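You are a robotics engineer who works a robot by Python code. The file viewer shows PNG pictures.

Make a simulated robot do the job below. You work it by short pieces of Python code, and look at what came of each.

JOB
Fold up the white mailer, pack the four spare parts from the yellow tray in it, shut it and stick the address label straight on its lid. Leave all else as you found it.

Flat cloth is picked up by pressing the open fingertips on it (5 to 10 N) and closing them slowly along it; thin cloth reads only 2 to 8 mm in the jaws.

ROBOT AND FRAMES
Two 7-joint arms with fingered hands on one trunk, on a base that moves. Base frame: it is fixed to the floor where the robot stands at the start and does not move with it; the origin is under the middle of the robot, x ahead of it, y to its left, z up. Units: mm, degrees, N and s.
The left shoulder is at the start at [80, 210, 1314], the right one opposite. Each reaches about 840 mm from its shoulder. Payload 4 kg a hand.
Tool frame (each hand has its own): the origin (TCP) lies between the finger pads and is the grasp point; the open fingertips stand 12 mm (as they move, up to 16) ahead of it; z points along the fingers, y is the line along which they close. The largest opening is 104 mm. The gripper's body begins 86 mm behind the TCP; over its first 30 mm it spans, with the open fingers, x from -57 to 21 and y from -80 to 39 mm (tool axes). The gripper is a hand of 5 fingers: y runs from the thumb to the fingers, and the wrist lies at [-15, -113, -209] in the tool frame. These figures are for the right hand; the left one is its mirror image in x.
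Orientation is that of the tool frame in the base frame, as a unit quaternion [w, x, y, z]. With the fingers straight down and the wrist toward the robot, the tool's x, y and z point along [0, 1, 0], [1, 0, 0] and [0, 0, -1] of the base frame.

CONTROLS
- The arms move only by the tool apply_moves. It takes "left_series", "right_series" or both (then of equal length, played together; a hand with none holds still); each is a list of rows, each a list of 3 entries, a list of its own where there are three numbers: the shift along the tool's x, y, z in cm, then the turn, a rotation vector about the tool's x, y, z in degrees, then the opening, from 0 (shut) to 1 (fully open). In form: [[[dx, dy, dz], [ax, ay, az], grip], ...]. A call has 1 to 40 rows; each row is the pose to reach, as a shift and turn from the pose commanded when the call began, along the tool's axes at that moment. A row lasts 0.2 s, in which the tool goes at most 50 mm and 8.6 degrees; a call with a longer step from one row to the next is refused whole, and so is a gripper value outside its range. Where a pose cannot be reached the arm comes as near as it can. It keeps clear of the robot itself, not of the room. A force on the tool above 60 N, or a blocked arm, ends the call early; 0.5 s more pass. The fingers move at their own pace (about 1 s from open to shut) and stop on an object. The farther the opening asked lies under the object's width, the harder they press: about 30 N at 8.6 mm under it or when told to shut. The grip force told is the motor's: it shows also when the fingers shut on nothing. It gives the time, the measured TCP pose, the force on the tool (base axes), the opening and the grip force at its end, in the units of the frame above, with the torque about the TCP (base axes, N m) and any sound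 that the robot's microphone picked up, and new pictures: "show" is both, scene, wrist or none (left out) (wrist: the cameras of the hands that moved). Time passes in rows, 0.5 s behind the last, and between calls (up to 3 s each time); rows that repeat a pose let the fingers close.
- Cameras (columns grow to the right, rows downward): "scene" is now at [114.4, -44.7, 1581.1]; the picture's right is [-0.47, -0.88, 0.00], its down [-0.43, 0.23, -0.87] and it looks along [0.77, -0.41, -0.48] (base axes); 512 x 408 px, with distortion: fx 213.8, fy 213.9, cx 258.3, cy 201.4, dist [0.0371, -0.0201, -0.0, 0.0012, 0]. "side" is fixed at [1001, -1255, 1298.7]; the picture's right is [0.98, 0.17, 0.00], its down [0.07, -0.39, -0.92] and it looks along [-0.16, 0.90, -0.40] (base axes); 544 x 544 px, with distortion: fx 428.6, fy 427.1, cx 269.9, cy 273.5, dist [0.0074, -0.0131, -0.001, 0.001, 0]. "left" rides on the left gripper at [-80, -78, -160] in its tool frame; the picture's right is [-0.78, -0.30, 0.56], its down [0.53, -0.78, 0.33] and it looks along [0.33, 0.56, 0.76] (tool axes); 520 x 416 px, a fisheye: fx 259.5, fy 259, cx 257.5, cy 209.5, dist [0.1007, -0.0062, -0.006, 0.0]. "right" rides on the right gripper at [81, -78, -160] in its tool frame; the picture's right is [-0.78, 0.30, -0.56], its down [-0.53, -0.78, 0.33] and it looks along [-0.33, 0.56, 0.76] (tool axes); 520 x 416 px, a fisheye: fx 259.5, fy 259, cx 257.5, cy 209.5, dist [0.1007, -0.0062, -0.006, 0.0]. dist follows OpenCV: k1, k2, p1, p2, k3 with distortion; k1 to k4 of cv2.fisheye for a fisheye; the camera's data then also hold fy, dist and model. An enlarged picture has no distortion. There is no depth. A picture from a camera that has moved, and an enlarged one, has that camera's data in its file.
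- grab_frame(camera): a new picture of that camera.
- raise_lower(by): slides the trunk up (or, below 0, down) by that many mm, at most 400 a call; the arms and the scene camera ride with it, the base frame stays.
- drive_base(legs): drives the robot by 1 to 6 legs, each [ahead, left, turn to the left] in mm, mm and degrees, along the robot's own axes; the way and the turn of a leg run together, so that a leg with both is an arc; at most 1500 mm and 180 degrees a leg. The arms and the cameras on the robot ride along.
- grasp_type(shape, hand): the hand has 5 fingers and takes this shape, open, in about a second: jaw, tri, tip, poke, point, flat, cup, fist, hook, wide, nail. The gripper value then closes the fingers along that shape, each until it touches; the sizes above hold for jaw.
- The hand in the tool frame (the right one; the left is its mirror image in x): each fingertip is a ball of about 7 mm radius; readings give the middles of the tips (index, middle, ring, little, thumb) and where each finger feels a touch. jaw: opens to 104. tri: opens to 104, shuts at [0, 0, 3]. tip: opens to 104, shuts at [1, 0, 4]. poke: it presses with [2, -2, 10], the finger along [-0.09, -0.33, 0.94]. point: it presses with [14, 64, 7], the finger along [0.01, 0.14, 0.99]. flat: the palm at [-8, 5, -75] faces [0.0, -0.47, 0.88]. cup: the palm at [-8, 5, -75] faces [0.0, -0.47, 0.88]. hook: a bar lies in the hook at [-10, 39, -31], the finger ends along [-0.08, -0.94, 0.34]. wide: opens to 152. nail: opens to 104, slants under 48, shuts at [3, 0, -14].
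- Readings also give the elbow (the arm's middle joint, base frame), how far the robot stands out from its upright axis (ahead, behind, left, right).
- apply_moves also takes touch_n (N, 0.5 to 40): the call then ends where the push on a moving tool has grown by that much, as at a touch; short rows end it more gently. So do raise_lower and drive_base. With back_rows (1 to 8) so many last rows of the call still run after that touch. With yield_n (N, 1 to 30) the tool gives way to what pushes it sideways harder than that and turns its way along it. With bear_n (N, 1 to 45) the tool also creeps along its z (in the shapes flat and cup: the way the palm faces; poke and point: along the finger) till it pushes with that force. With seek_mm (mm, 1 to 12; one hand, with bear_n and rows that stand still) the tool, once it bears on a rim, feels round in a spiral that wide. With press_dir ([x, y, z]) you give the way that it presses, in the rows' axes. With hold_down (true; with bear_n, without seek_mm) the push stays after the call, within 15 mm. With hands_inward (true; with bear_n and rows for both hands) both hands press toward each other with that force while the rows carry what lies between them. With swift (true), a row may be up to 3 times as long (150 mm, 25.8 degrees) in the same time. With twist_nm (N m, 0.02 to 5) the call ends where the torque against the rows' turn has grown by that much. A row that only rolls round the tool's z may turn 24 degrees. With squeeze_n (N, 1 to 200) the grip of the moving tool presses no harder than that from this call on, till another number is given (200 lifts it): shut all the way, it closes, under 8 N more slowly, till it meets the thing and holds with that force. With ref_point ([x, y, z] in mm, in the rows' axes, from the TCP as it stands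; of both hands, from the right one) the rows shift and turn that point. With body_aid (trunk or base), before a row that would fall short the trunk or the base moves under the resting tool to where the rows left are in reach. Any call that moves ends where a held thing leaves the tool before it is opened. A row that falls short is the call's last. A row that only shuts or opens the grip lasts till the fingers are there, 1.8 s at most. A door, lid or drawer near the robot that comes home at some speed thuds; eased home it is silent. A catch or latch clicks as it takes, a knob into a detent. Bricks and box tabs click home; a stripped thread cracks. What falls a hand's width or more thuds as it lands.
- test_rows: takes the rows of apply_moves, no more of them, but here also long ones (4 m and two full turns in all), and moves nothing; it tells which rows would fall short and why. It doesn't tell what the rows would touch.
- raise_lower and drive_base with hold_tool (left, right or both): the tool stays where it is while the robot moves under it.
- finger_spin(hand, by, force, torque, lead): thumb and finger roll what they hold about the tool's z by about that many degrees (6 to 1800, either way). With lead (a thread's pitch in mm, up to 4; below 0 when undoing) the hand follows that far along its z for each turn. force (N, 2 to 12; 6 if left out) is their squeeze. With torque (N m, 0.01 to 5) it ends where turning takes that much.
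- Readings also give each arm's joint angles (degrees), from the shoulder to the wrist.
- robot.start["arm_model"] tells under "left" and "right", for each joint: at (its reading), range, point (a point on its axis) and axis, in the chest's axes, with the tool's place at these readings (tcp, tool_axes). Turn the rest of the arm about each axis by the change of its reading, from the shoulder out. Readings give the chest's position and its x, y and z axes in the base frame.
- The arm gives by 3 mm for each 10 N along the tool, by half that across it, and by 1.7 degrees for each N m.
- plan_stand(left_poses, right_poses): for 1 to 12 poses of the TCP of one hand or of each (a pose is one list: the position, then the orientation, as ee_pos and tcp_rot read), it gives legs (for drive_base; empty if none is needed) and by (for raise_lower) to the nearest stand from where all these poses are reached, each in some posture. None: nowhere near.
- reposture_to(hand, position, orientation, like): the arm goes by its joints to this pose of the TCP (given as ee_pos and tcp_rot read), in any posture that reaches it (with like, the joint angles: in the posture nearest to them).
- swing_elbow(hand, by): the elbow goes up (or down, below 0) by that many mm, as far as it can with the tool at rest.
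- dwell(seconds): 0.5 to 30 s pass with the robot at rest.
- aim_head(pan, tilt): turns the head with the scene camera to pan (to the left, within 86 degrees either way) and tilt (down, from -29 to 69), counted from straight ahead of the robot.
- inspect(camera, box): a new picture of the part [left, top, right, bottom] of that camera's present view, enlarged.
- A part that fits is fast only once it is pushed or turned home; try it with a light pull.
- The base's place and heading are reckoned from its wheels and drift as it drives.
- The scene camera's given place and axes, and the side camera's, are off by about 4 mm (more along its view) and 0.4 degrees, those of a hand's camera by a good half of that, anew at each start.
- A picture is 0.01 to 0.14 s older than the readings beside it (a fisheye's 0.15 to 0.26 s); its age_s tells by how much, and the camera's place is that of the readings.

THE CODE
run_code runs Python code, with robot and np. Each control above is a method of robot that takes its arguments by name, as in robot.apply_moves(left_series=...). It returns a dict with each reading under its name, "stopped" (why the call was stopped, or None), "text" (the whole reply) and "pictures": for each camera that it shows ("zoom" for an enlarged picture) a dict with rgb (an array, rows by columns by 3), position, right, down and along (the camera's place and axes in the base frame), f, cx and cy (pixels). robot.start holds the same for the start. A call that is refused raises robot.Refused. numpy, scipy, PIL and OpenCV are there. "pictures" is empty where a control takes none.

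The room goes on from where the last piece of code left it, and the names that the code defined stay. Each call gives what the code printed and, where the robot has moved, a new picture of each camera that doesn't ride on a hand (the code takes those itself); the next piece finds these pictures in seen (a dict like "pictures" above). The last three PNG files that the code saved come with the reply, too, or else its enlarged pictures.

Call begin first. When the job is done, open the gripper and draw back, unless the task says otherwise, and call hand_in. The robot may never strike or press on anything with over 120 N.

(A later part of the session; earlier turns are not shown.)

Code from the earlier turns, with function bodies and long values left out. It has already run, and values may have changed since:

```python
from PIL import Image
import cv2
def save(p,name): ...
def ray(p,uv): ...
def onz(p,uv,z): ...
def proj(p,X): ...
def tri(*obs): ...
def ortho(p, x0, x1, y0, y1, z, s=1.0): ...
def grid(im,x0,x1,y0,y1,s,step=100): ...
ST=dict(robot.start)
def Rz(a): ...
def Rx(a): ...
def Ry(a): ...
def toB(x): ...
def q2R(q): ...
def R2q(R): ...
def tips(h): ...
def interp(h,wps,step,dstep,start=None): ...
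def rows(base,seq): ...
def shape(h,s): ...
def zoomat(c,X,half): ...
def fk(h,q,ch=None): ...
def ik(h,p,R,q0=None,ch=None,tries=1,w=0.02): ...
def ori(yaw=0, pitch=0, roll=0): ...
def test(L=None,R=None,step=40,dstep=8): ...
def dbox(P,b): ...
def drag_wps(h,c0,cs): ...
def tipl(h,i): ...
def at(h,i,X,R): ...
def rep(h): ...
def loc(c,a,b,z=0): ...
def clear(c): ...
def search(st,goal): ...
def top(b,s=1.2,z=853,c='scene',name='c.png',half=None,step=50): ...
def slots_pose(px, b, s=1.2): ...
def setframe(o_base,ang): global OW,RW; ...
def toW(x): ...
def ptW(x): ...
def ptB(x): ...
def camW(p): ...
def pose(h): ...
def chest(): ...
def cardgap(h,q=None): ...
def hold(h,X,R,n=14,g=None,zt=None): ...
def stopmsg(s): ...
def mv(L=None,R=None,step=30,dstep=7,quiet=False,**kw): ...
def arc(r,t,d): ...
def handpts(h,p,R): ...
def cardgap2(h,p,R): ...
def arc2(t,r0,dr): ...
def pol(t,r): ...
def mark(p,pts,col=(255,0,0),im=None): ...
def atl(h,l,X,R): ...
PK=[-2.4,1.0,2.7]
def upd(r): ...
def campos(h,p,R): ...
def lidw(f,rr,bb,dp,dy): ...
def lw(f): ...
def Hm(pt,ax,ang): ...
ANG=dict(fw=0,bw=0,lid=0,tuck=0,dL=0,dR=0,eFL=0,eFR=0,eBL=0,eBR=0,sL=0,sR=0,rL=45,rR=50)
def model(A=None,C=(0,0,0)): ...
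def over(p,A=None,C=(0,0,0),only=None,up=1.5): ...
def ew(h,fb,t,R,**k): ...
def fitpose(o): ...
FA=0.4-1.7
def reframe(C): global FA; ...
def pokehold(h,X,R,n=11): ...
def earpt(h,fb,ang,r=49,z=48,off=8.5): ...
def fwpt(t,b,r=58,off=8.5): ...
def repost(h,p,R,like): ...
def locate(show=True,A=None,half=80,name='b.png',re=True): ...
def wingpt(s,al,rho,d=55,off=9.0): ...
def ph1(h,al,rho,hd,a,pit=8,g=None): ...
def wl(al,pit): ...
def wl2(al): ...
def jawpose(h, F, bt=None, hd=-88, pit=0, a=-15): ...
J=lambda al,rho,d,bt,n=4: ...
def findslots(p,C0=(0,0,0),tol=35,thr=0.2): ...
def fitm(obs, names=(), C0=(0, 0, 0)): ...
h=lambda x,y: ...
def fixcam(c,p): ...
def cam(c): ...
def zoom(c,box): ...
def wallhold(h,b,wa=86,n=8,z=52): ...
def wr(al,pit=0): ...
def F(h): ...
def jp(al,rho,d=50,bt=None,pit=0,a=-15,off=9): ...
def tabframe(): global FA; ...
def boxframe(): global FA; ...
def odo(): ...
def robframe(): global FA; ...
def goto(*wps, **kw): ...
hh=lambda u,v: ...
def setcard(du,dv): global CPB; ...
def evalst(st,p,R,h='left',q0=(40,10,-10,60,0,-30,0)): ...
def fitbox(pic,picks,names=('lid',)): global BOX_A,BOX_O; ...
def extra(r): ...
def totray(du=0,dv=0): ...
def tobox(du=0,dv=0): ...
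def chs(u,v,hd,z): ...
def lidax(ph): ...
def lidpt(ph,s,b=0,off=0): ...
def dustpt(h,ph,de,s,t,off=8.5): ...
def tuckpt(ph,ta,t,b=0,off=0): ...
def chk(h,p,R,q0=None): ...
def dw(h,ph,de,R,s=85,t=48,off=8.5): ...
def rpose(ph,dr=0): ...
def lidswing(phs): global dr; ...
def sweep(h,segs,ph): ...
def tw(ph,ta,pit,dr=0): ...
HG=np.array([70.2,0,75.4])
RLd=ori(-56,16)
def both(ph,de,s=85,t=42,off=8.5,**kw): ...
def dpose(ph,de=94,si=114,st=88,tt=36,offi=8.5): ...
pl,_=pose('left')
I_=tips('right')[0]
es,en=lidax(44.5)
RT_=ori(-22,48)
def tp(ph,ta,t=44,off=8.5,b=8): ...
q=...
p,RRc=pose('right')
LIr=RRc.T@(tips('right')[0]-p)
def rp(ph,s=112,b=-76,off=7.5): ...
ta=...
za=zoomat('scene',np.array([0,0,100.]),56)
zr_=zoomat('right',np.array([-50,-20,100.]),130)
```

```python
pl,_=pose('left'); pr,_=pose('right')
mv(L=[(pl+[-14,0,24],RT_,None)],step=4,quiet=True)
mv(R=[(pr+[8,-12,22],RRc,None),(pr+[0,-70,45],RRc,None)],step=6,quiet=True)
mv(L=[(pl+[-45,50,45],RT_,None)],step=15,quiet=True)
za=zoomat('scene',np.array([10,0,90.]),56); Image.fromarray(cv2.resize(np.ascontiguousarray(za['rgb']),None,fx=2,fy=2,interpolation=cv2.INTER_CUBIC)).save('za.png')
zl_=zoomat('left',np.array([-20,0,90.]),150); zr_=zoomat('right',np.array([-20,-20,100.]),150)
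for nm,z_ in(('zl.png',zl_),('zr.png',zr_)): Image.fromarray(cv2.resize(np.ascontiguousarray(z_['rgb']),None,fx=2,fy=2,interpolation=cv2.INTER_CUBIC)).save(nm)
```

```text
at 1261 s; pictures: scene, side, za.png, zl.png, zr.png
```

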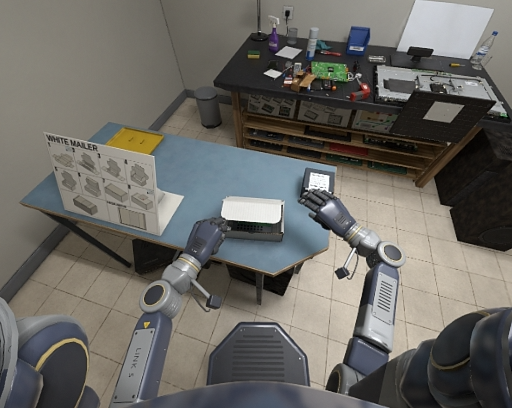

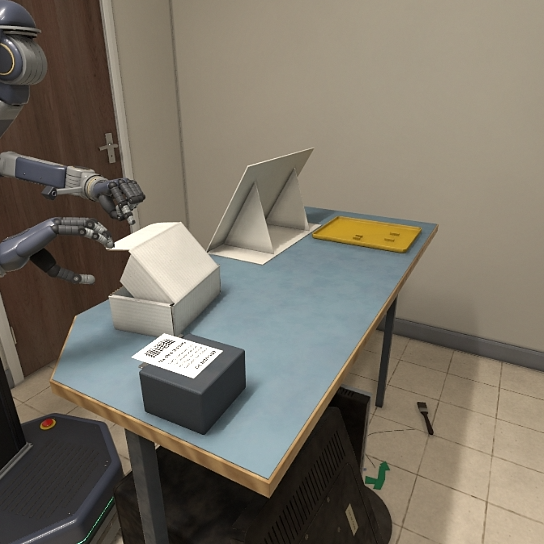

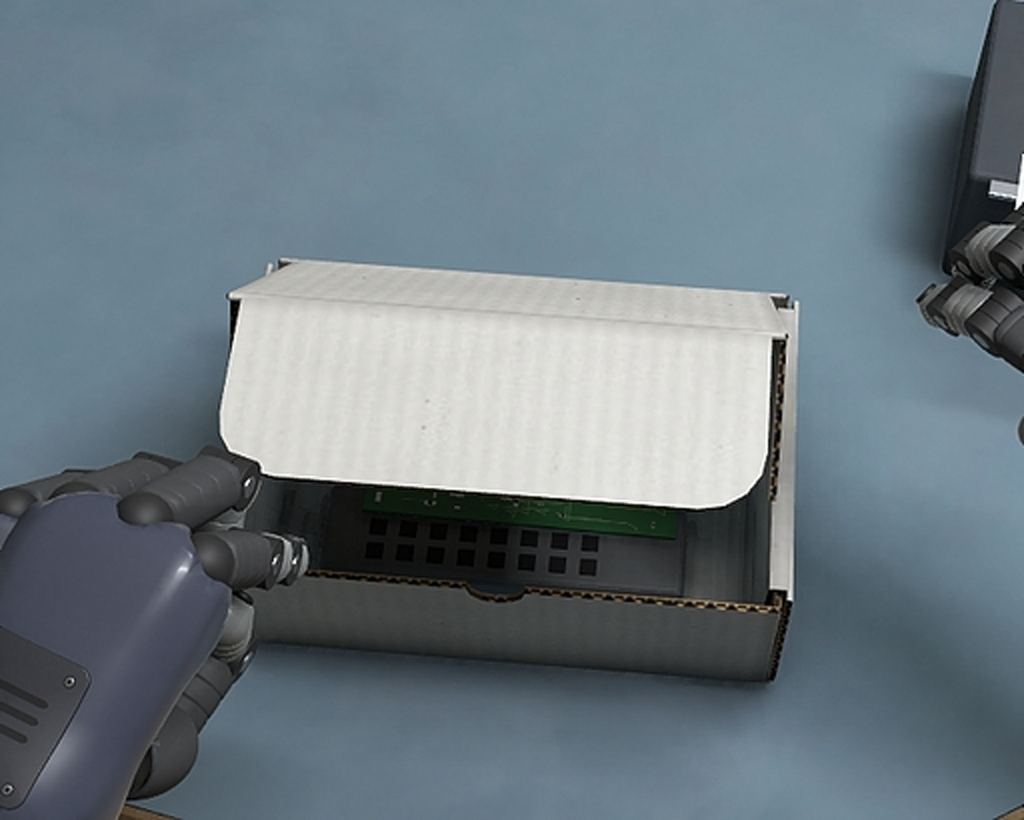

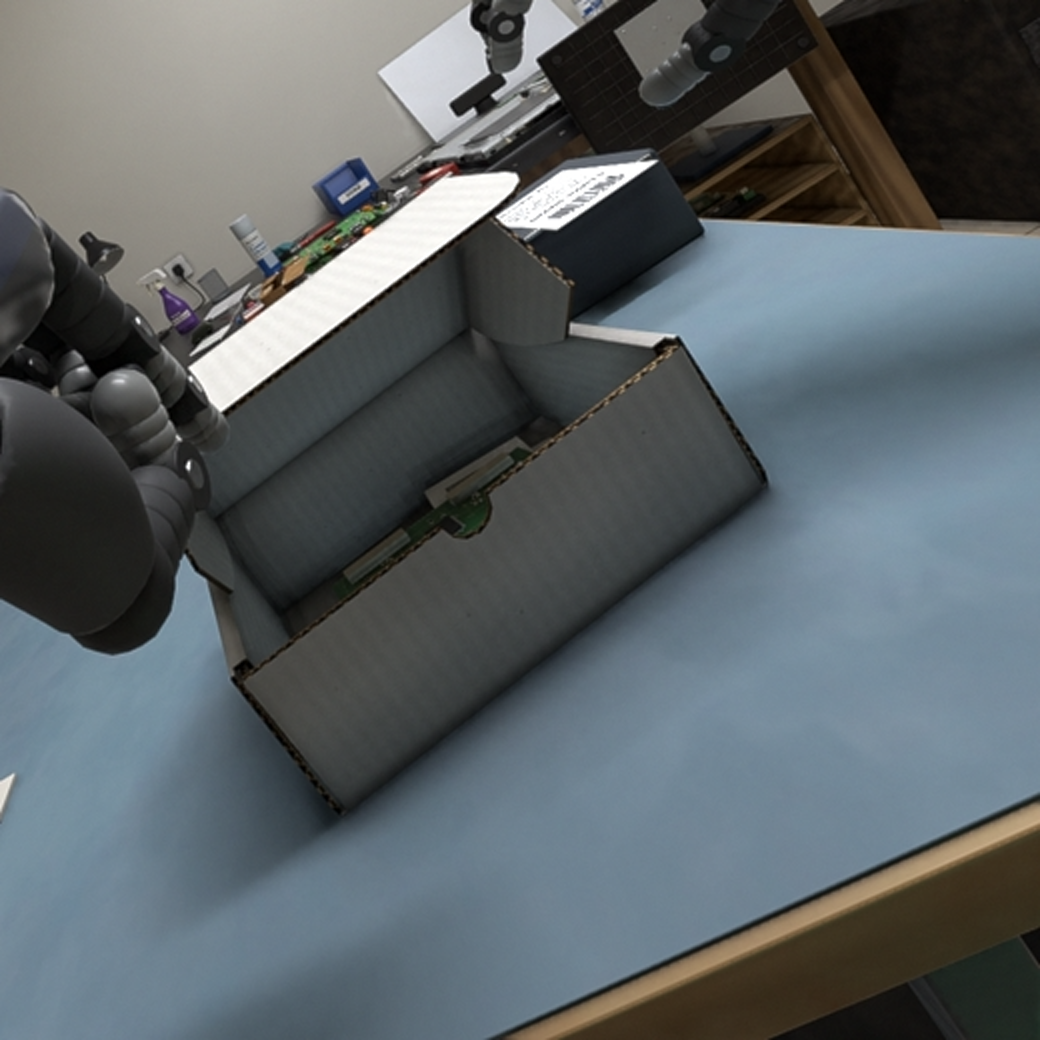

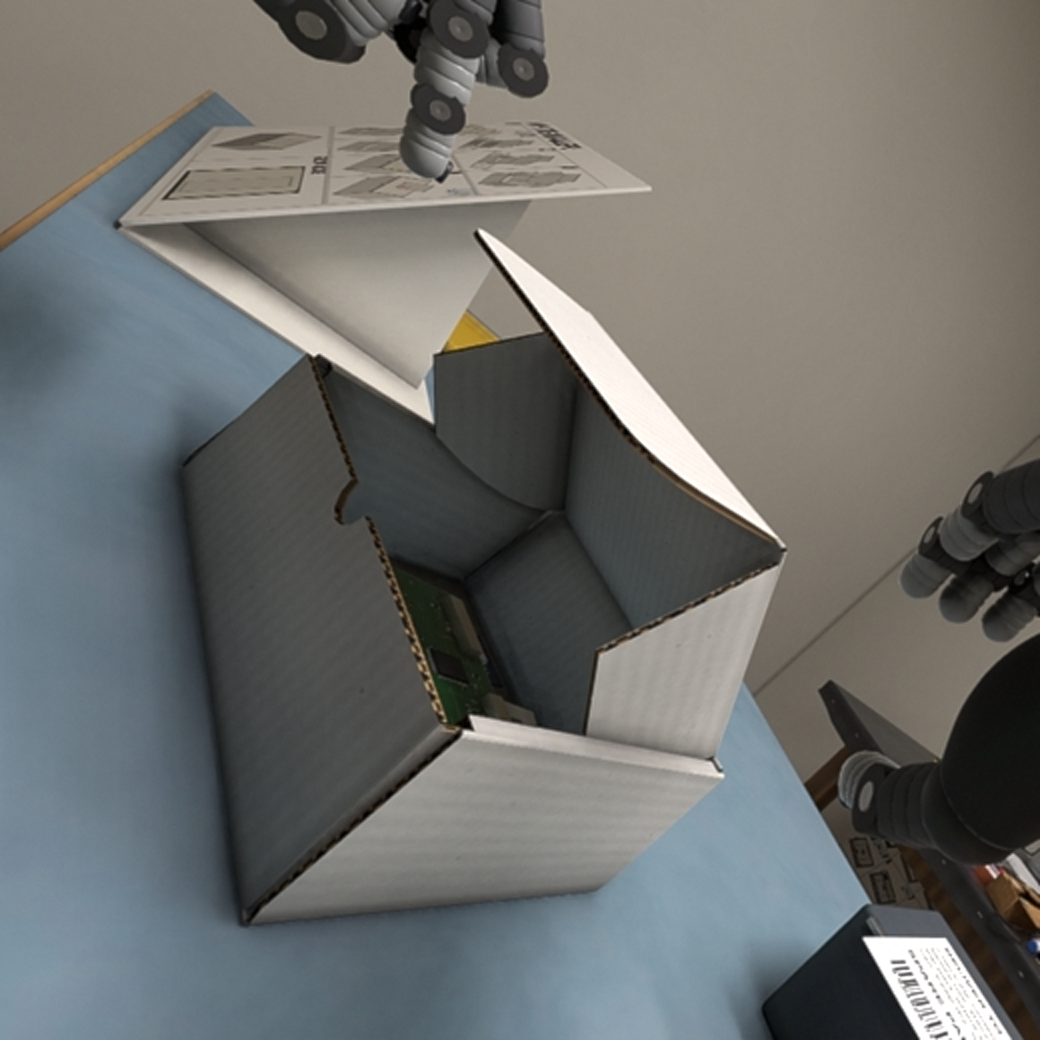

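```python
ANG.update(dL=87,dR=87,lid=43,tuck=55)
oS=[(za,hh(228,295),('lid',2)),(za,hh(787,336),('lid',1)),(za,hh(773,681),(-68.5,-108,0.)),(za,hh(495,600),('fw',3)),(za,hh(722,508),('tuck',3)),(za,hh(282,262),('lid',3)),(za,hh(780,611),('fw',1))]
oL=[(zl_,hh(571,283),('dR',5)),(zl_,hh(341,812),(-68.5,109,0.)),(zl_,hh(767,483),(-68.5,-109,0.)),(zl_,hh(238,682),('fw',5)),(zl_,hh(678,347),('fw',1)),(zl_,hh(474,535),('fw',3))]
oR=[(zr_,hh(436,354),('dL',5)),(zr_,hh(597,652),('dR',5)),(zr_,hh(783,549),('lid',1)),(zr_,hh(245,922),(-68.5,-109,0.)),(zr_,hh(446,728),('fw',1)),(zr_,hh(310,356),('fw',5)),(zr_,hh(338,512),('fw',3)),(zr_,hh(477,233),('tuck',4))]
CS,AS=fitm(oS,('lid','tuck'),(12,0,0)); CL,AL=fitm(oL,('lid',),(12,0,0)); CR,AR=fitm(oR,('lid','tuck'),(12,0,0))
C=np.mean([CS,CL,CR],0); reframe(C); ANG.update(lid=(AS['lid']+AR['lid'])/2,tuck=(AS['tuck']+AR['tuck'])/2); BOX_O=ptB([0,0,0]).copy(); BOX_A=FA; print(ANG)
RB=ori(88,0); XB=np.array([80,-32,52.])
chk('right',XB,RB,[20,25,-20,60,45,-85,-85]); chk('right',XB+[0,0,80],RB,[20,25,-20,60,45,-85,-85])
chk('left',np.array([-35,5,140.]),ori(0,30)); print(ptW(ST['chest position']).round())
```

```text
C [11.4  0.6  0.1] {'lid': np.float64(43.8), 'tuck': np.float64(56.6)} res 4.6
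C [ 8.7  2.5 -1.2] {'lid': np.float64(43.9)} res 2.4
C [16.1  1.8 -1.1] {'lid': np.float64(45.1), 'tuck': np.float64(55.9)} res 3.3
{'fw': 86, 'bw': 87.5, 'lid': np.float64(44.41818691817234), 'tuck': np.float64(56.21094334840875), 'dL': 87, 'dR': 87, 'eFL': 90, 'eFR': 90, 'eBL': 90, 'eBR': 90, 'sL': 90, 'sR': 90, 'rL': 180, 'rR': 180}
right [ 80. -32.  52.] e 0.0 q [-5, 52, -17, 26, 51, -69, -83] mar 24 card [602, 455, 367] 318.0 elb [-192. -234.  309.]
right [ 80. -32. 132.] e 0.0 q [-2, 52, -18, 42, 49, -80, -72] mar 35 card [612, 461, 351] 304.0 elb [-191. -245.  309.]
left [-35.   5. 140.] e 0.0 q [-10, -5, -25, 101, -46, -42, 48] mar 46 card [489, 401, 322] 262.0 elb [-494.  167.  210.]
[-510.  -62.  507.]
at 1261 s; pictures: none, as the robot has not moved
```

```python
mv(R=[(np.array([20,-190,200.]),ori(70,20),None)],step=20,quiet=True)
shape('right','tip')
mv(R=[(np.array([90,-110,190.]),ori(88,5),1.0),(np.array([90,-35,140.]),RB,1.0)],step=20,quiet=True)
r=mv(R=[(np.array([88,-35,55.]),RB,1.0)],step=8,touch_n=2.5)
r=mv(R=[(np.array([82,-35,55.]),RB,1.0)],step=2,touch_n=1.2)
mv(L=[(np.array([-110,40,225.]),ori(-10,25),None)],step=20,quiet=True)
shape('left','jaw'); GS=0.58
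mv(L=[(np.array([-40,3,215.]),ori(0,6),GS)],step=15,quiet=True)
p,Rm=pose('left'); T=(tips('left')-p)@Rm; LTl=T[4]; LFl=(T[0]+T[1])/2; print(T.round(1))
save(zoomat('side',np.array([10,0,120.]),90),'zs.png')
za=zoomat('scene',np.array([10,0,90.]),66); Image.fromarray(over(za,{},only=['lid','tuck','fw'],up=2)).save('za.png')
```

```text
R p=[ 88.  -34.   55.5] F=[-0.7 -0.2  1.3] op=90.9 idx=[88.6 24.1 53.8] th=[ 86.3 -93.5  53.5] q=[0, 55, -35, 25, 66, -66, -81] err=1.2/0.3
  ex {'rT': 'T'}
  STOP stopped in row 4 (right hand): the force on the tool changed by as much as was asked of 4
R p=[ 83.5 -35.6  54.9] F=[ 0.9 -0.7  0.2] op=91.9 idx=[84.  22.6 53.2] th=[ 81.6 -95.3  54. ] q=[1, 53, -35, 28, 66, -67, -80] err=1.6/0.3
[[ -5.8  39.9   4.1]
 [ 10.8  39.5   3.8]
 [ 27.2  39.3   0.1]
 [ 41.6  39.7 -12.5]
 [ -0.4 -41.3   2.8]]
at 1278 s; pictures: scene, side, zs.png, za.png
```

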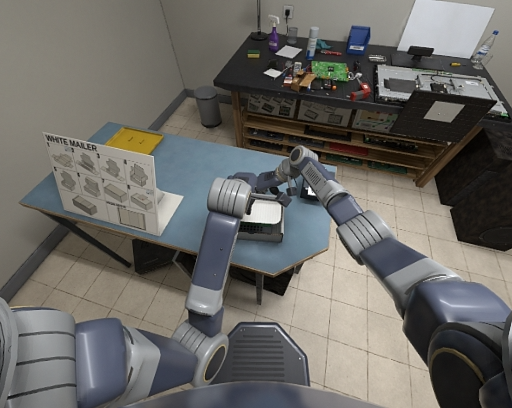

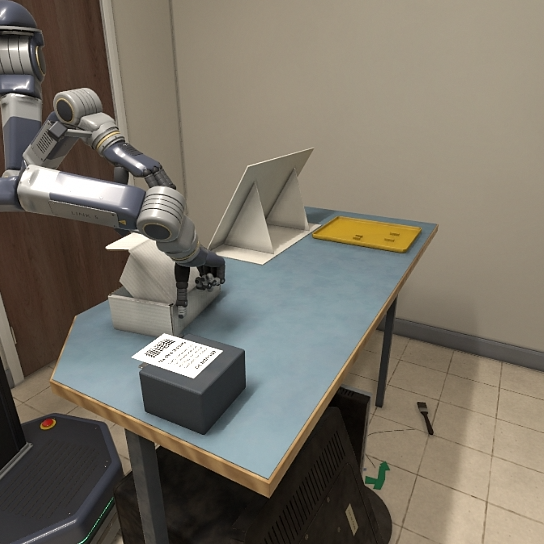

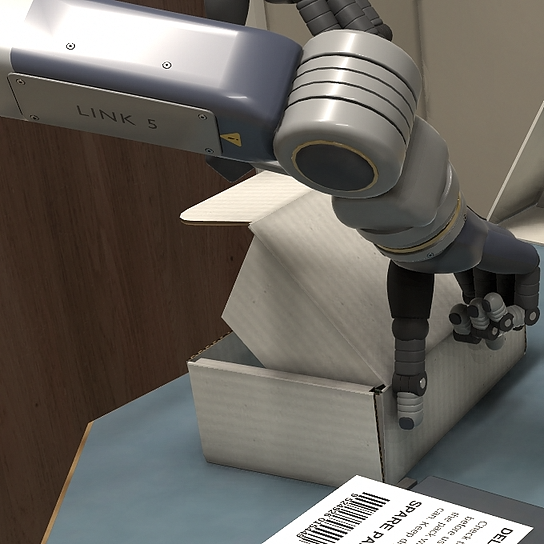

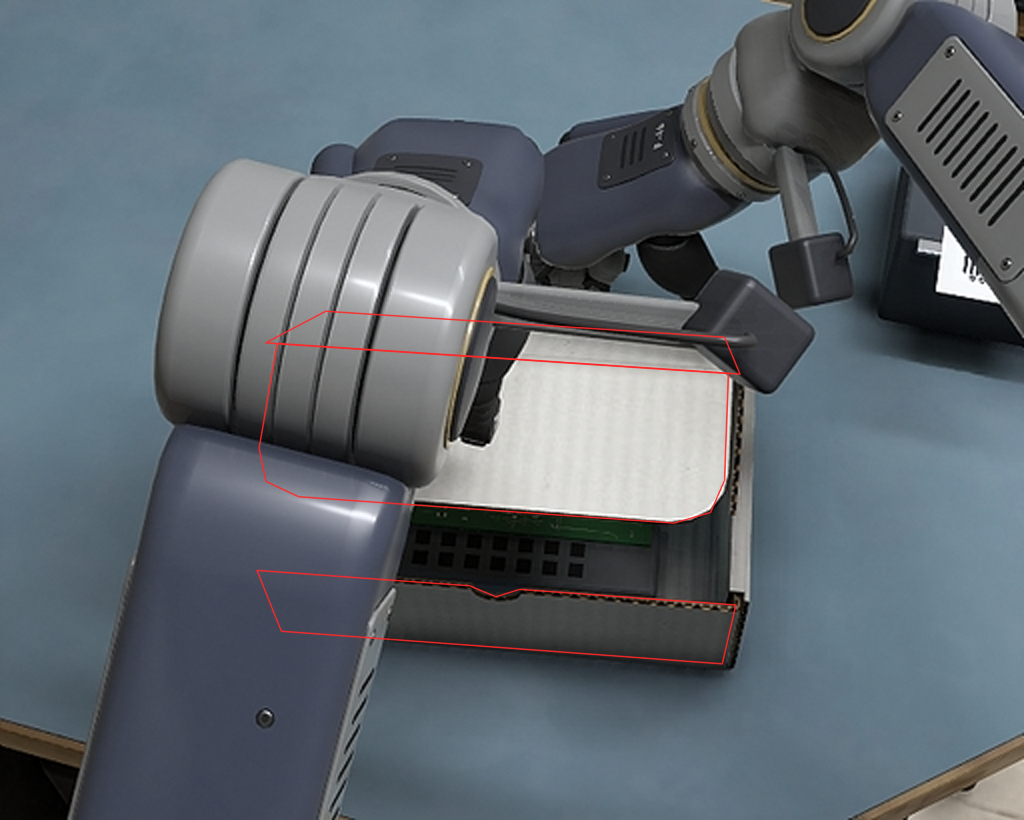

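```python
def thp(ph,ta,pit,t=49,off=8.5,b=2): 
    R_=ori(0,pit); return (tuckpt(ph,ta,t,b,off)-R_@LTl,R_,GS)
mv(L=[thp(48,56,6,off=14)],step=6,quiet=True)
for ph,ta,pit in ((48,62,8),(47,72,12),(46,82,17),(46,92,22),(46,101,26)):
    r=mv(L=[thp(ph,ta,pit)],step=3); print('    R',toW(ST['right_contact_force']).round(1))
    if r['stopped'] or F('left')>8: break
save(zoomat('side',np.array([-20,-60,110.]),70),'zs.png')
zl_=zoomat('left',np.array([-30,-30,110.]),150); Image.fromarray(over(zl_,{'lid':92.5-ph,'tuck':ta},only=['lid','tuck','fw'],up=2)).save('zl.png')
```

```text
ex {'lT': 'T'}
L p=[-25.    2.  177.1] F=[-1.8 -0.3  0.5] op=61.8 idx=[ 12.6  -4.4 178.6] th=[-63.5   2.1 168.5] q=[-64, 17, 39, 104, -24, -74, 15] err=1.0/0.3
    R [ 0.8  0.3 -1.4]
  ex {'lT': 'T'}
L p=[-27.1   3.1 169.7] F=[-1.2  0.3  2.2] op=60.2 idx=[ 10.3  -3.4 173.8] th=[-64.9   3.2 158.5] q=[-66, 12, 38, 105, -24, -68, 20] err=1.2/0.1
    R [0.6 0.2 0.4]
  ex {'lT': 'T'}
L p=[-27.2   1.3 161.3] F=[-1.6  0.7  2. ] op=61.6 idx=[  9.7  -5.2 168.5] th=[-62.5   1.1 147.7] q=[-68, 7, 37, 105, -27, -61, 27] err=1.6/0.2
    R [ 0.  -0.2  0.4]
  ex {'lT': 'T', 'rT': 'T'}
L p=[-22.9   1.8 156.7] F=[-2.8 -0.5  1.6] op=59.8 idx=[ 13.2  -4.4 167.1] th=[-58.5   2.1 139.3] q=[-69, 3, 36, 104, -31, -55, 34] err=1.1/0.4
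    R [ 0.7  0.4 -0.3]
  ex {'lT': 'T', 'rT': 'T'}
L p=[-20.1   3.6 155.1] F=[-2.2  0.4  1.9] op=60.6 idx=[ 15.2  -2.8 168.1] th=[-53.2   3.6 136. ] q=[-70, 0, 35, 103, -36, -50, 40] err=1.7/0.1
    R [ 0.8 -0.2  0.2]
at 1288 s; pictures: scene, side, zs.png, zl.png
```

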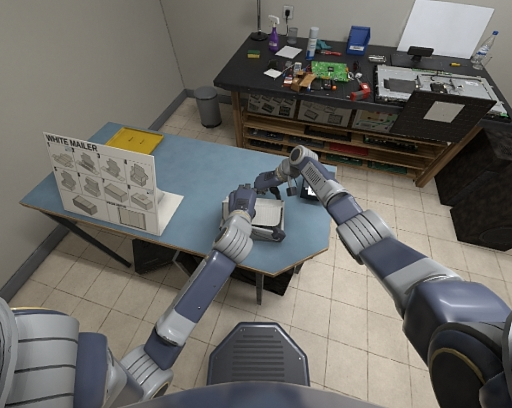

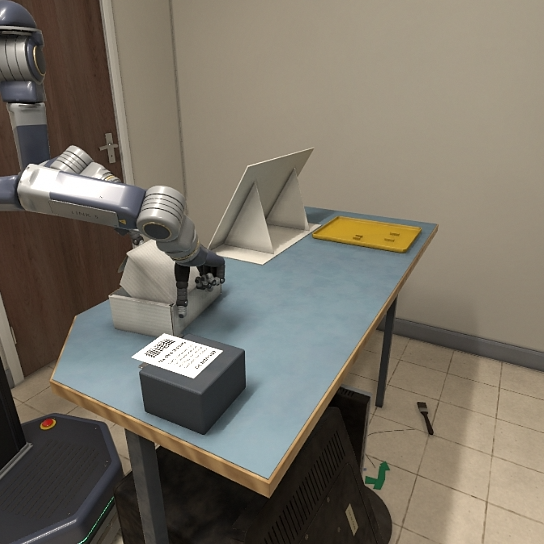

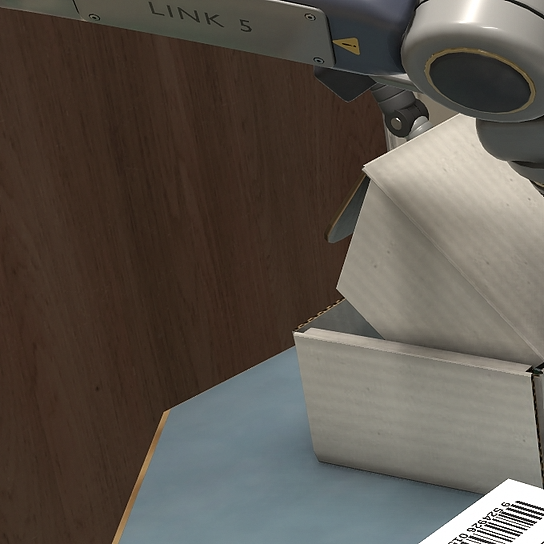

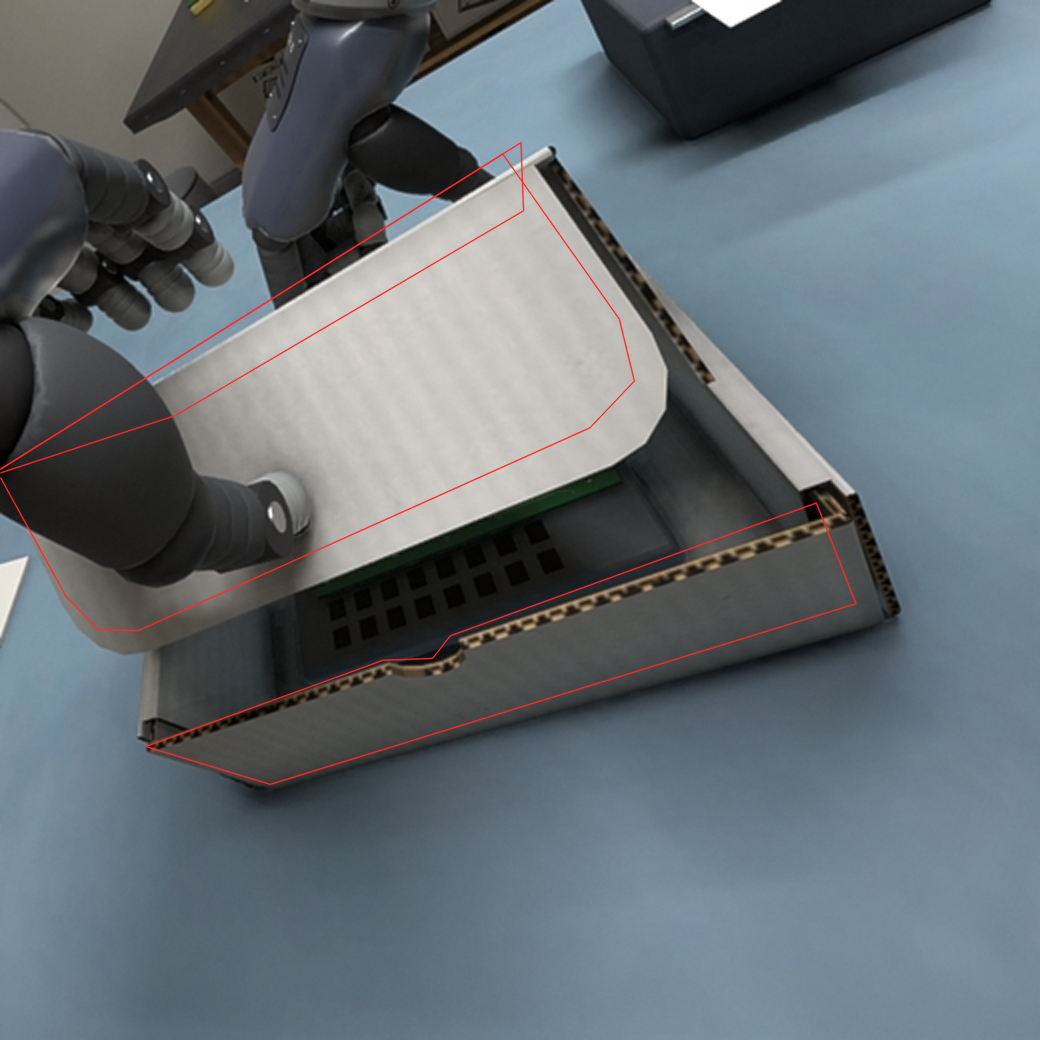

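```python
ANG.update(lid=48,tuck=92)
oL=[(zl_,hh(553,151),('lid',1)),(zl_,hh(618,465),('tuck',3)),(zl_,hh(850,519),('fw',1)),(zl_,hh(152,747),('fw',5)),(zl_,hh(428,672),('fw',3)),(zl_,hh(897,614),(-68.5,-109,0.)),(zl_,hh(712,381),('dR',5))]
CL,AL=fitm(oL,('lid','tuck'))
CL2,AL2=fitm(oL,('lid','tuck','fw'))
Image.fromarray(over(zl_,AL,CL,only=['lid','tuck','fw'],up=2)).save('zl.png')
print(model(AL,CL)['tuck'].round(1), model(AL,CL)['fw'].round(1))
```

```text
C [-2.7 -3.3 -1. ] {'lid': np.float64(47.9), 'tuck': np.float64(92.4)} res 4.8
C [-1.  -3.8 -1.4] {'lid': np.float64(48.3), 'tuck': np.float64(91.4), 'fw': np.float64(84.2)} res 4.9
[[-26.7 -95.9 166.7]
 [-58.3 -95.3 131.9]
 [-67.6 -90.1 121.6]
 [-71.  -76.1 117.5]
 [-68.4  71.9 117.5]
 [-64.5  85.8 121.6]
 [-55.   90.7 131.9]
 [-23.4  90.1 166.7]] [[ -71.6 -107.8    1.5]
 [ -76.7 -107.7   74.8]
 [ -75.1  -13.    74.8]
 [ -74.1   -2.    64.3]
 [ -74.7    9.    74.8]
 [ -73.   103.7   74.8]
 [ -67.9  103.6    1.5]]
at 1288 s; pictures: zl.png
```

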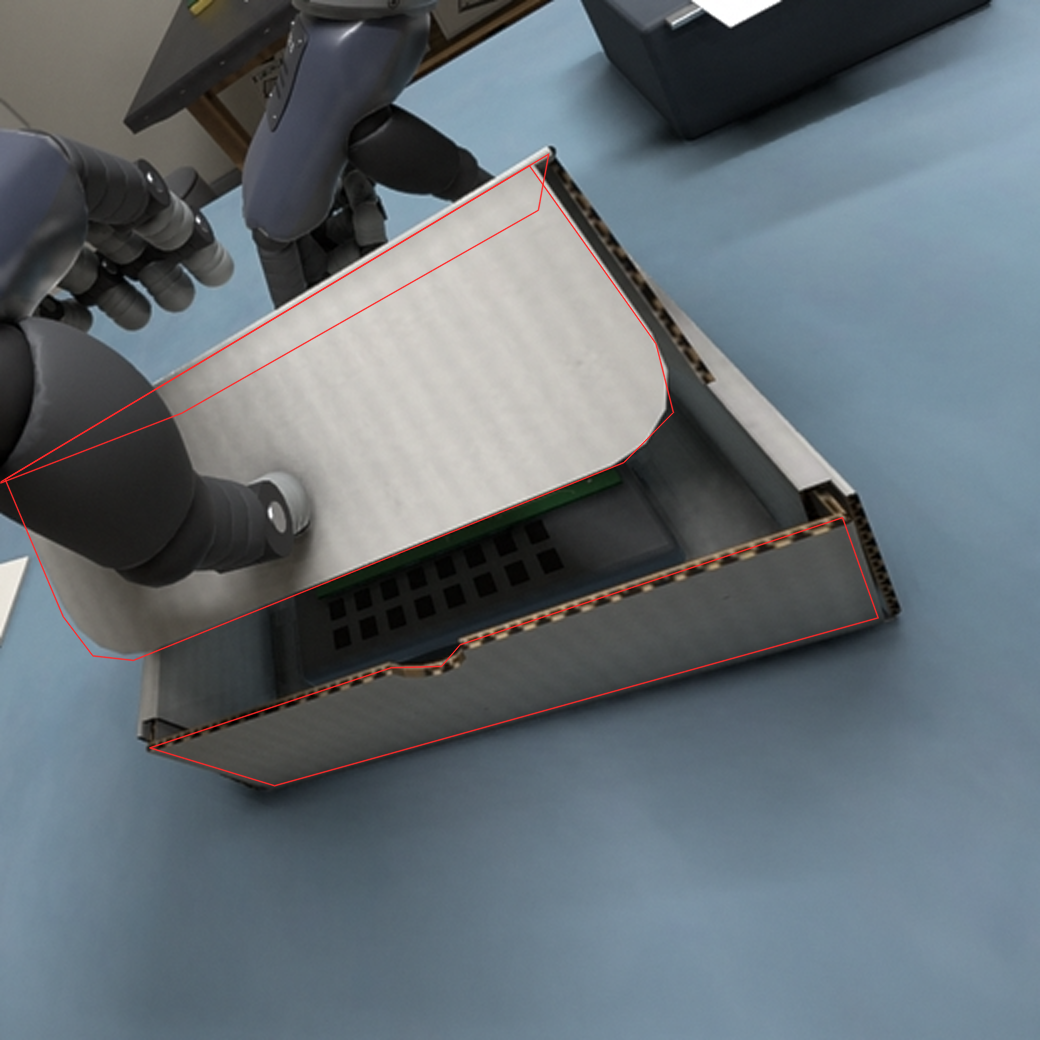

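```python
p,Rm=pose('left'); g2=0.42; dy=(ST['left_opening']-g2*104)/2
p2=p+Rm@np.array([0,-dy,0])
r=mv(L=[(p2,Rm,g2,6)],step=2)
r=mv(L=[(None,None,g2,3)])
def swingL(d,extra=np.zeros(3),g=None):
    p,Rm=pose('left'); Q=Ry(-d); c=HG+[0,p[1],0]
    return mv(L=[(c+Q@(p-c)+extra,Q@Rm,g)],step=3,dstep=2)
def lidang(X,off=7.0):
    d=(X-HG)[[0,2]]; return np.degrees(np.arctan2(d[1],-d[0])-np.arcsin(off/np.linalg.norm(d)))
print('phi by finger',lidang(tips('left')[0]))
swingL(4); swingL(4)
print('phi by finger',lidang(tips('left')[0]))
save(zoomat('side',np.array([-20,-60,100.]),55),'zs.png')
zl_=zoomat('left',np.array([-50,-30,90.]),140); Image.fromarray(cv2.resize(np.ascontiguousarray(zl_['rgb']),None,fx=2,fy=2,interpolation=cv2.INTER_CUBIC)).save('zl.png')
```

```text
ex {'lT': 'IMT', 'rT': 'IT'}
L p=[-26.6   4.9 151.5] F=[-1.8 -0.1  2.6] op=33.8 idx=[ -5.   -0.5 158.3] th=[-36.5   4.3 147.5] q=[-71, -2, 34, 104, -38, -50, 43] err=1.8/0.5
  ex {'lT': 'T', 'rT': 'IT'}
L p=[-26.3   4.5 150.4] F=[-2.2 -0.1  0.8] op=46.1 idx=[  1.6  -0.6 160. ] th=[-54.6   4.9 132.9] q=[-71, -2, 34, 104, -38, -50, 43] err=1.2/0.1
phi by finger 47.27964682815727
  ex {'lT': 'T', 'rT': 'IT'}
L p=[-32.1   4.3 144.6] F=[-1.7  0.8  3.4] op=42.3 idx=[ -5.1  -0.7 156.2] th=[-55.1   4.6 127.8] q=[-72, -6, 32, 102, -46, -47, 54] err=1.4/0.2
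  ex {'lT': 'T', 'rT': 'T'}
L p=[-36.3   4.1 136.4] F=[-1.6 -0.   1.8] op=44.3 idx=[-10.1  -1.1 149.8] th=[-59.4   4.8 116.9] q=[-73, -9, 29, 101, -55, -44, 66] err=1.0/0.3
phi by finger 39.15641477217452
at 1296 s; pictures: scene, side, zs.png, zl.png
```

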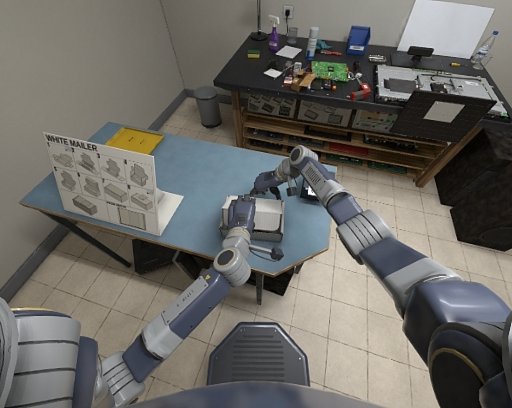

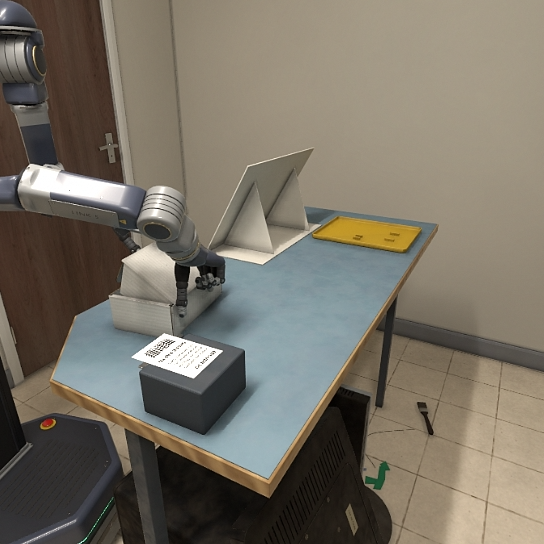

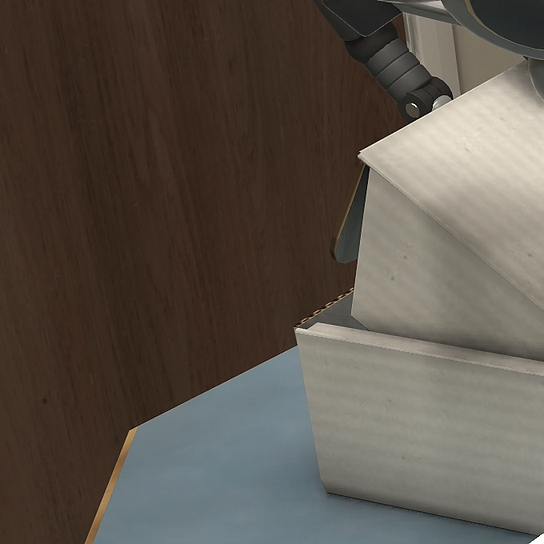

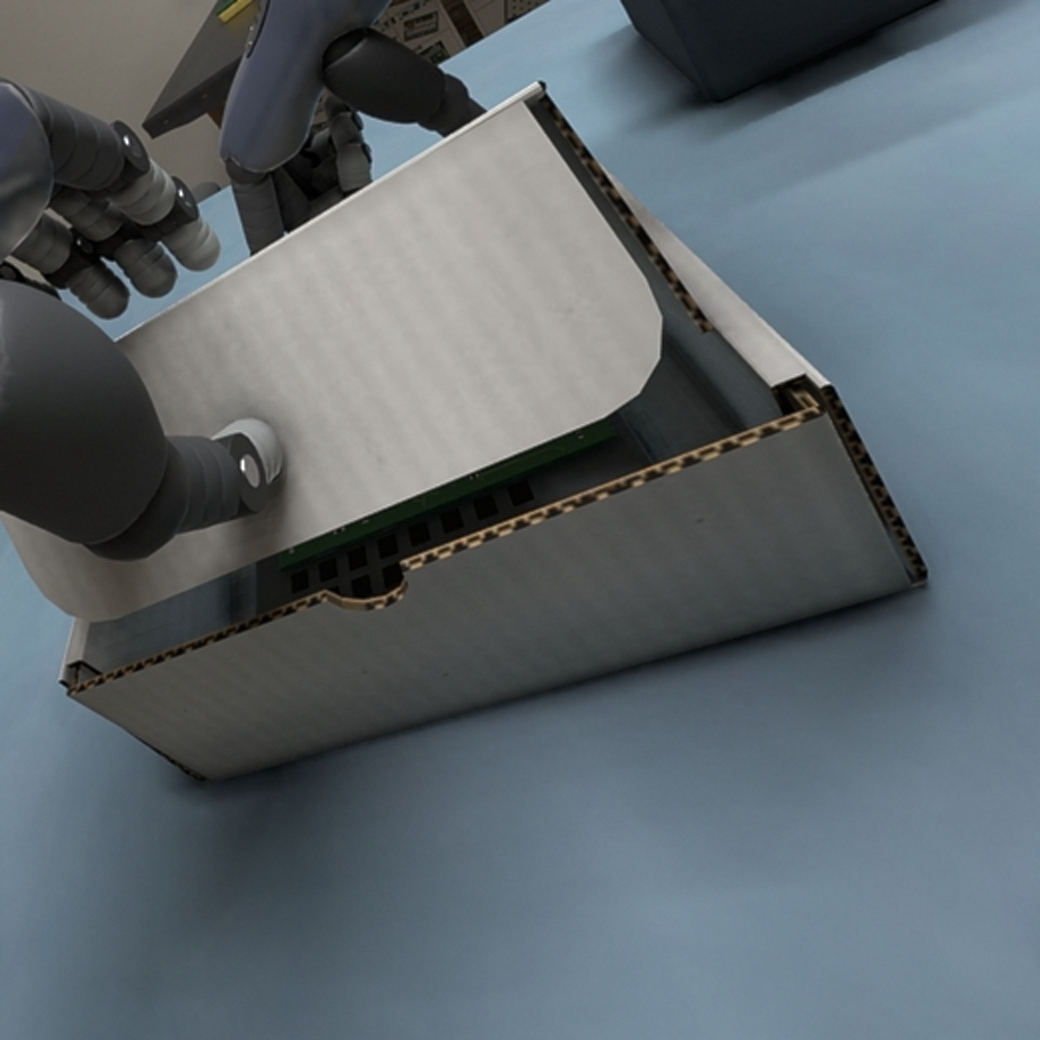

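```python
ANG.update(lid=55,tuck=94)
oL=[(zl_,hh(543,86),('lid',1)),(zl_,hh(607,417),('tuck',3)),(zl_,hh(823,407),('fw',1)),(zl_,hh(68,691),('fw',5)),(zl_,hh(370,605),('fw',3)),(zl_,hh(926,580),(-68.5,-109,0.)),(zl_,hh(205,780),(-68.5,109,0.)),(zl_,hh(708,330),('dR',5))]
CL,AL=fitm(oL,('lid','tuck'))
M_=model(AL,CL); print('tip',M_['tuck'][3:5].round(1),'wall',M_['fw'][[1,5]].round(1),'crease',M_['lid'][1:3].round(1))
# side camera: profile check of the flap's right edge against the wall's top corner
zs_=zoomat('side',np.array([-50,-90,110.]),30); Image.fromarray(over(zs_,AL,CL,only=['tuck','fw','lid'],up=2)).save('zs.png')
print(tips('left')[4])
```

```text
C [-3.  -2.9 -1.6] {'lid': np.float64(57.5), 'tuck': np.float64(93.2)} res 3.2
tip [[-76.2 -74.9  93.5]
 [-72.2  73.   93.5]] wall [[ -77.9 -106.6   74.8]
 [ -72.2  104.7   74.8]] crease [[-41.8 -99.6 150.1]
 [-36.5  95.7 150.1]]
[-59.4   4.8 116.9]
at 1298 s; pictures: zs.png
```

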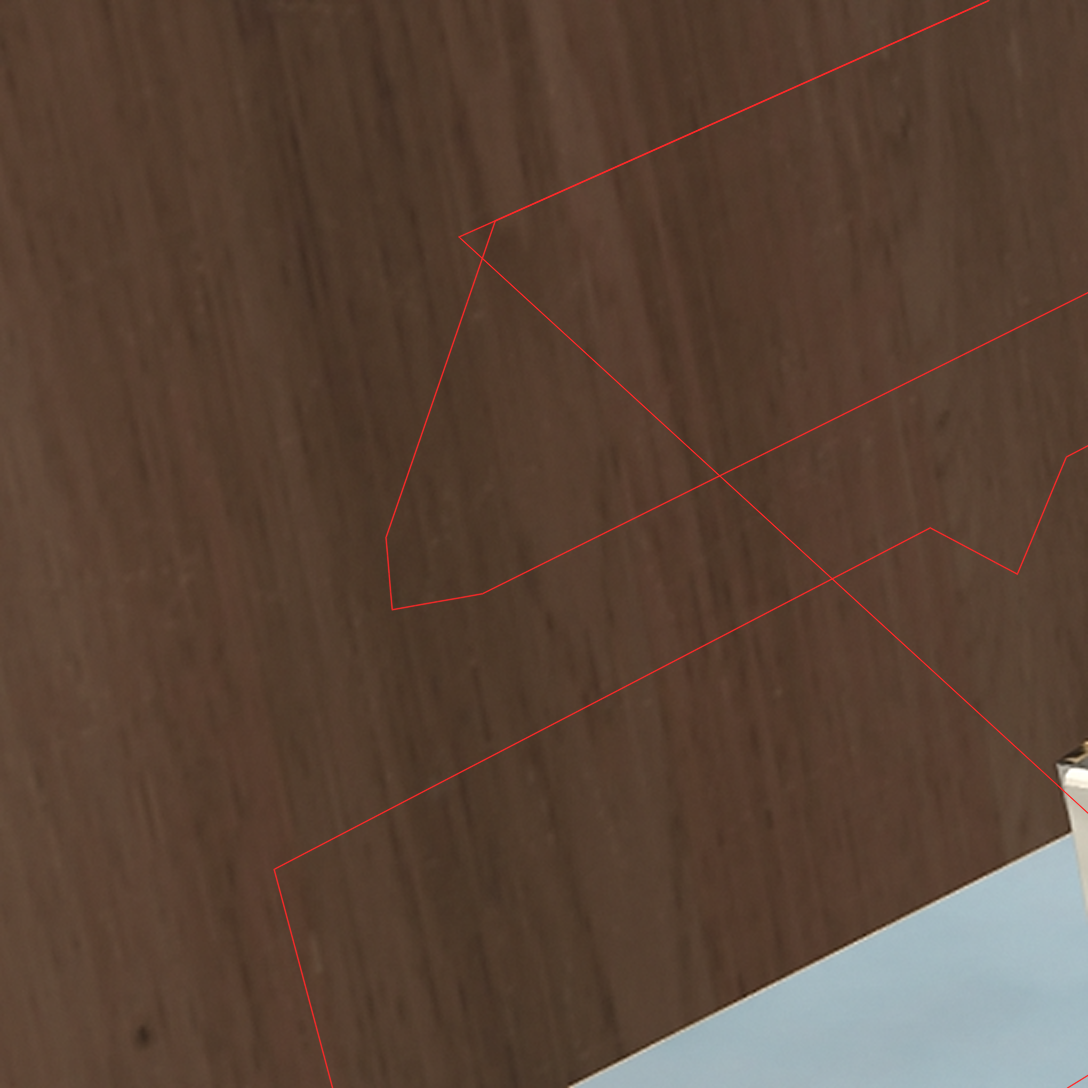

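```python
swingL(0,extra=np.array([5.5,0,-2.5]))
swingL(4)
zl_=zoomat('left',np.array([-55,-30,85.]),140); Image.fromarray(cv2.resize(np.ascontiguousarray(zl_['rgb']),None,fx=2,fy=2,interpolation=cv2.INTER_CUBIC)).save('zl.png')
save(zoomat('side',np.array([20,-60,100.]),40),'zs.png')
```

```text
ex {'lT': 'T', 'rT': 'IT'}
L p=[-31.4   3.6 135.4] F=[-2.5 -0.   1.1] op=43.6 idx=[ -5.1  -1.5 148.7] th=[-53.4   3.1 116.6] q=[-72, -8, 30, 100, -55, -44, 65] err=1.7/0.2
  ex {'lT': 'T', 'rT': 'T'}
L p=[-34.9   5.4 128. ] F=[-2.7  0.6  2.2] op=43.8 idx=[ -9.7   0.4 143.2] th=[-55.5   4.8 107.6] q=[-73, -10, 27, 97, -66, -43, 77] err=1.8/0.3
at 1303 s; pictures: scene, side, zl.png, zs.png
```

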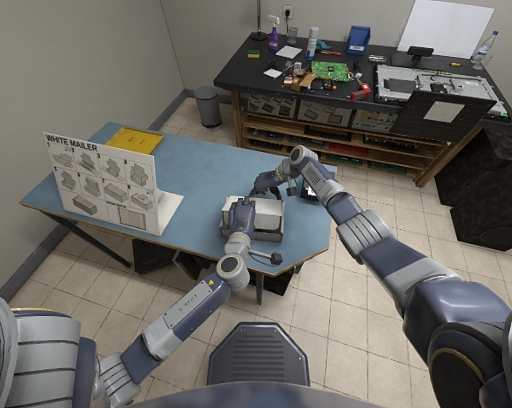

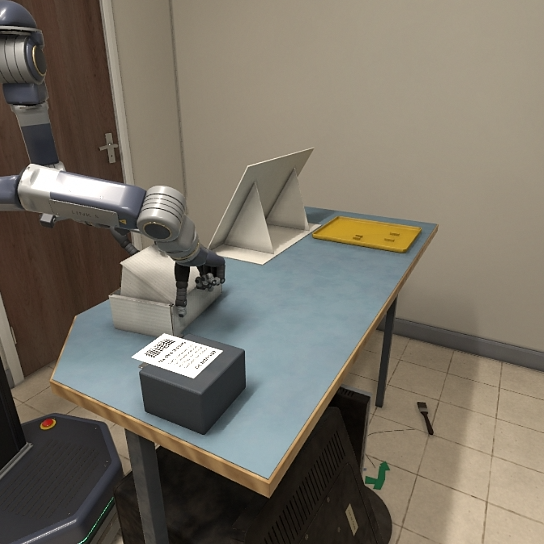

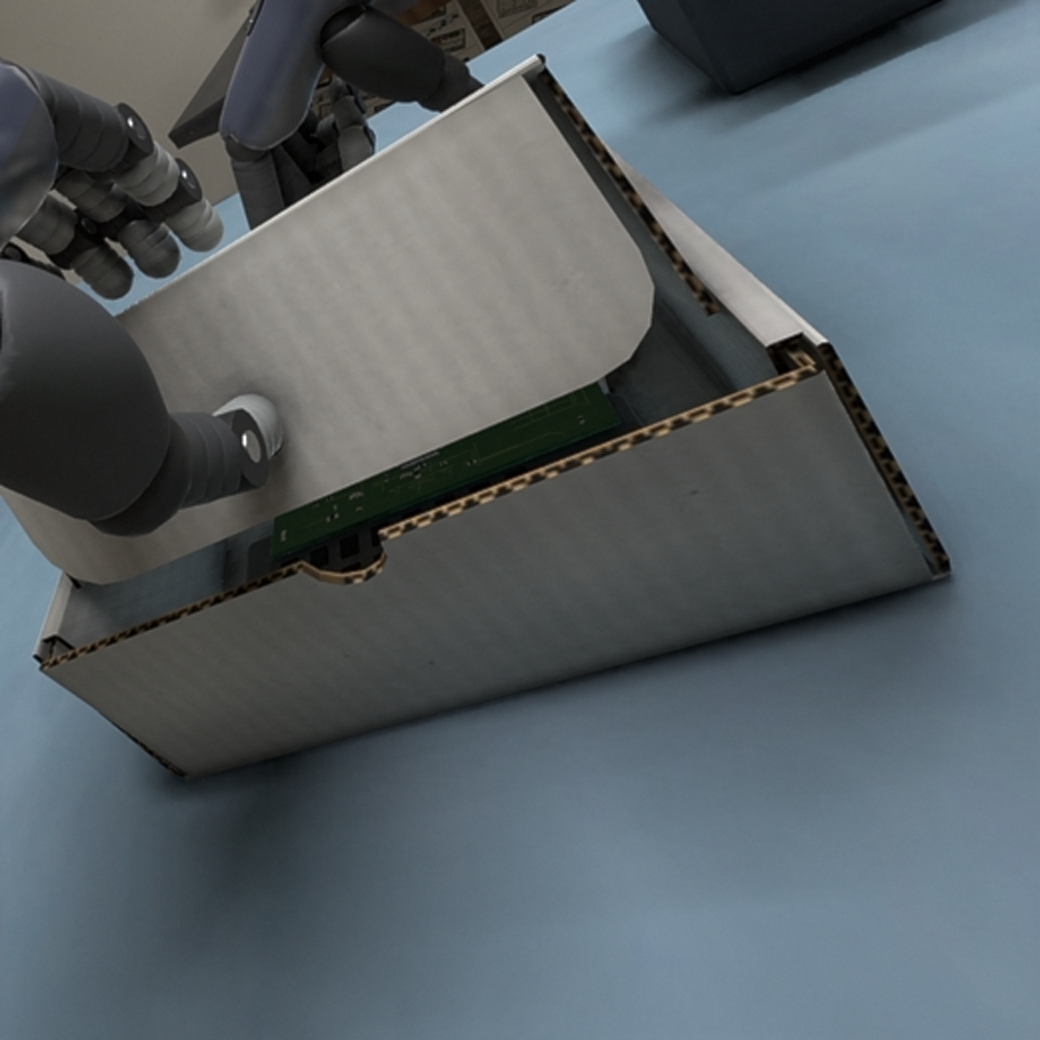

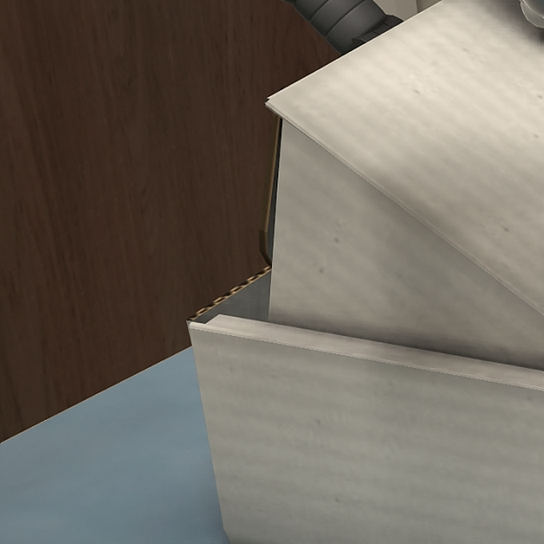

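```python
oL=[(zl_,hh(541,59),('lid',1)),(zl_,hh(598,380),('tuck',3)),(zl_,hh(818,366),('fw',1)),(zl_,hh(41,668),('fw',5)),(zl_,hh(348,578),('fw',3)),(zl_,hh(950,574),(-68.5,-109,0.)),(zl_,hh(187,777),(-68.5,109,0.)),(zl_,hh(715,314),('dR',5))]
CL,AL=fitm(oL,('lid','tuck'))
M_=model(AL,CL); print('tip',M_['tuck'][3:5].round(1),'wall',M_['fw'][[1,5]].round(1))
for d in (3.5,3.5,3):
    r=swingL(d)
    if F('left')>8: break
print('phi by finger',lidang(tips('left')[0]))
zl_=zoomat('left',np.array([-60,-30,80.]),140); Image.fromarray(cv2.resize(np.ascontiguousarray(zl_['rgb']),None,fx=2,fy=2,interpolation=cv2.INTER_CUBIC)).save('zl.png')
save(zoomat('side',np.array([20,-60,100.]),40),'zs.png')
```

```text
C [-2.6 -2.3 -1.6] {'lid': np.float64(60.7), 'tuck': np.float64(104.1)} res 3.4
tip [[-65.2 -74.6  80.5]
 [-61.   73.4  80.5]] wall [[ -77.7 -105.9   74.8]
 [ -71.7  105.4   74.8]]
  ex {'lT': 'T', 'rT': 'IT'}
L p=[-37.2   3.6 120.9] F=[-2.8 -0.5  2. ] op=41.1 idx=[-12.9  -1.5 137.6] th=[-55.6   3.9  98.8] q=[-73, -12, 26, 94, -76, -43, 88] err=2.1/0.2
  ex {'lT': 'T', 'rT': 'IT'}
L p=[-40.1   3.6 114.1] F=[-1.3  0.2  2.3] op=45.1 idx=[-16.8  -1.4 132.2] th=[-60.1   3.1  91.1] q=[-77, -13, 27, 91, -84, -45, 97] err=0.3/0.2
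  ex {'lT': 'IT', 'rT': 'IT'}
L p=[-42.6   3.  108.1] F=[-2.2 -0.8  1.1] op=43.7 idx=[-20.4  -2.1 127.4] th=[-60.7   3.3  83.4] q=[-78, -13, 27, 87, -91, -47, 105] err=0.9/0.3
phi by finger 26.032255905265004
at 1310 s; pictures: scene, side, zl.png, zs.png
```

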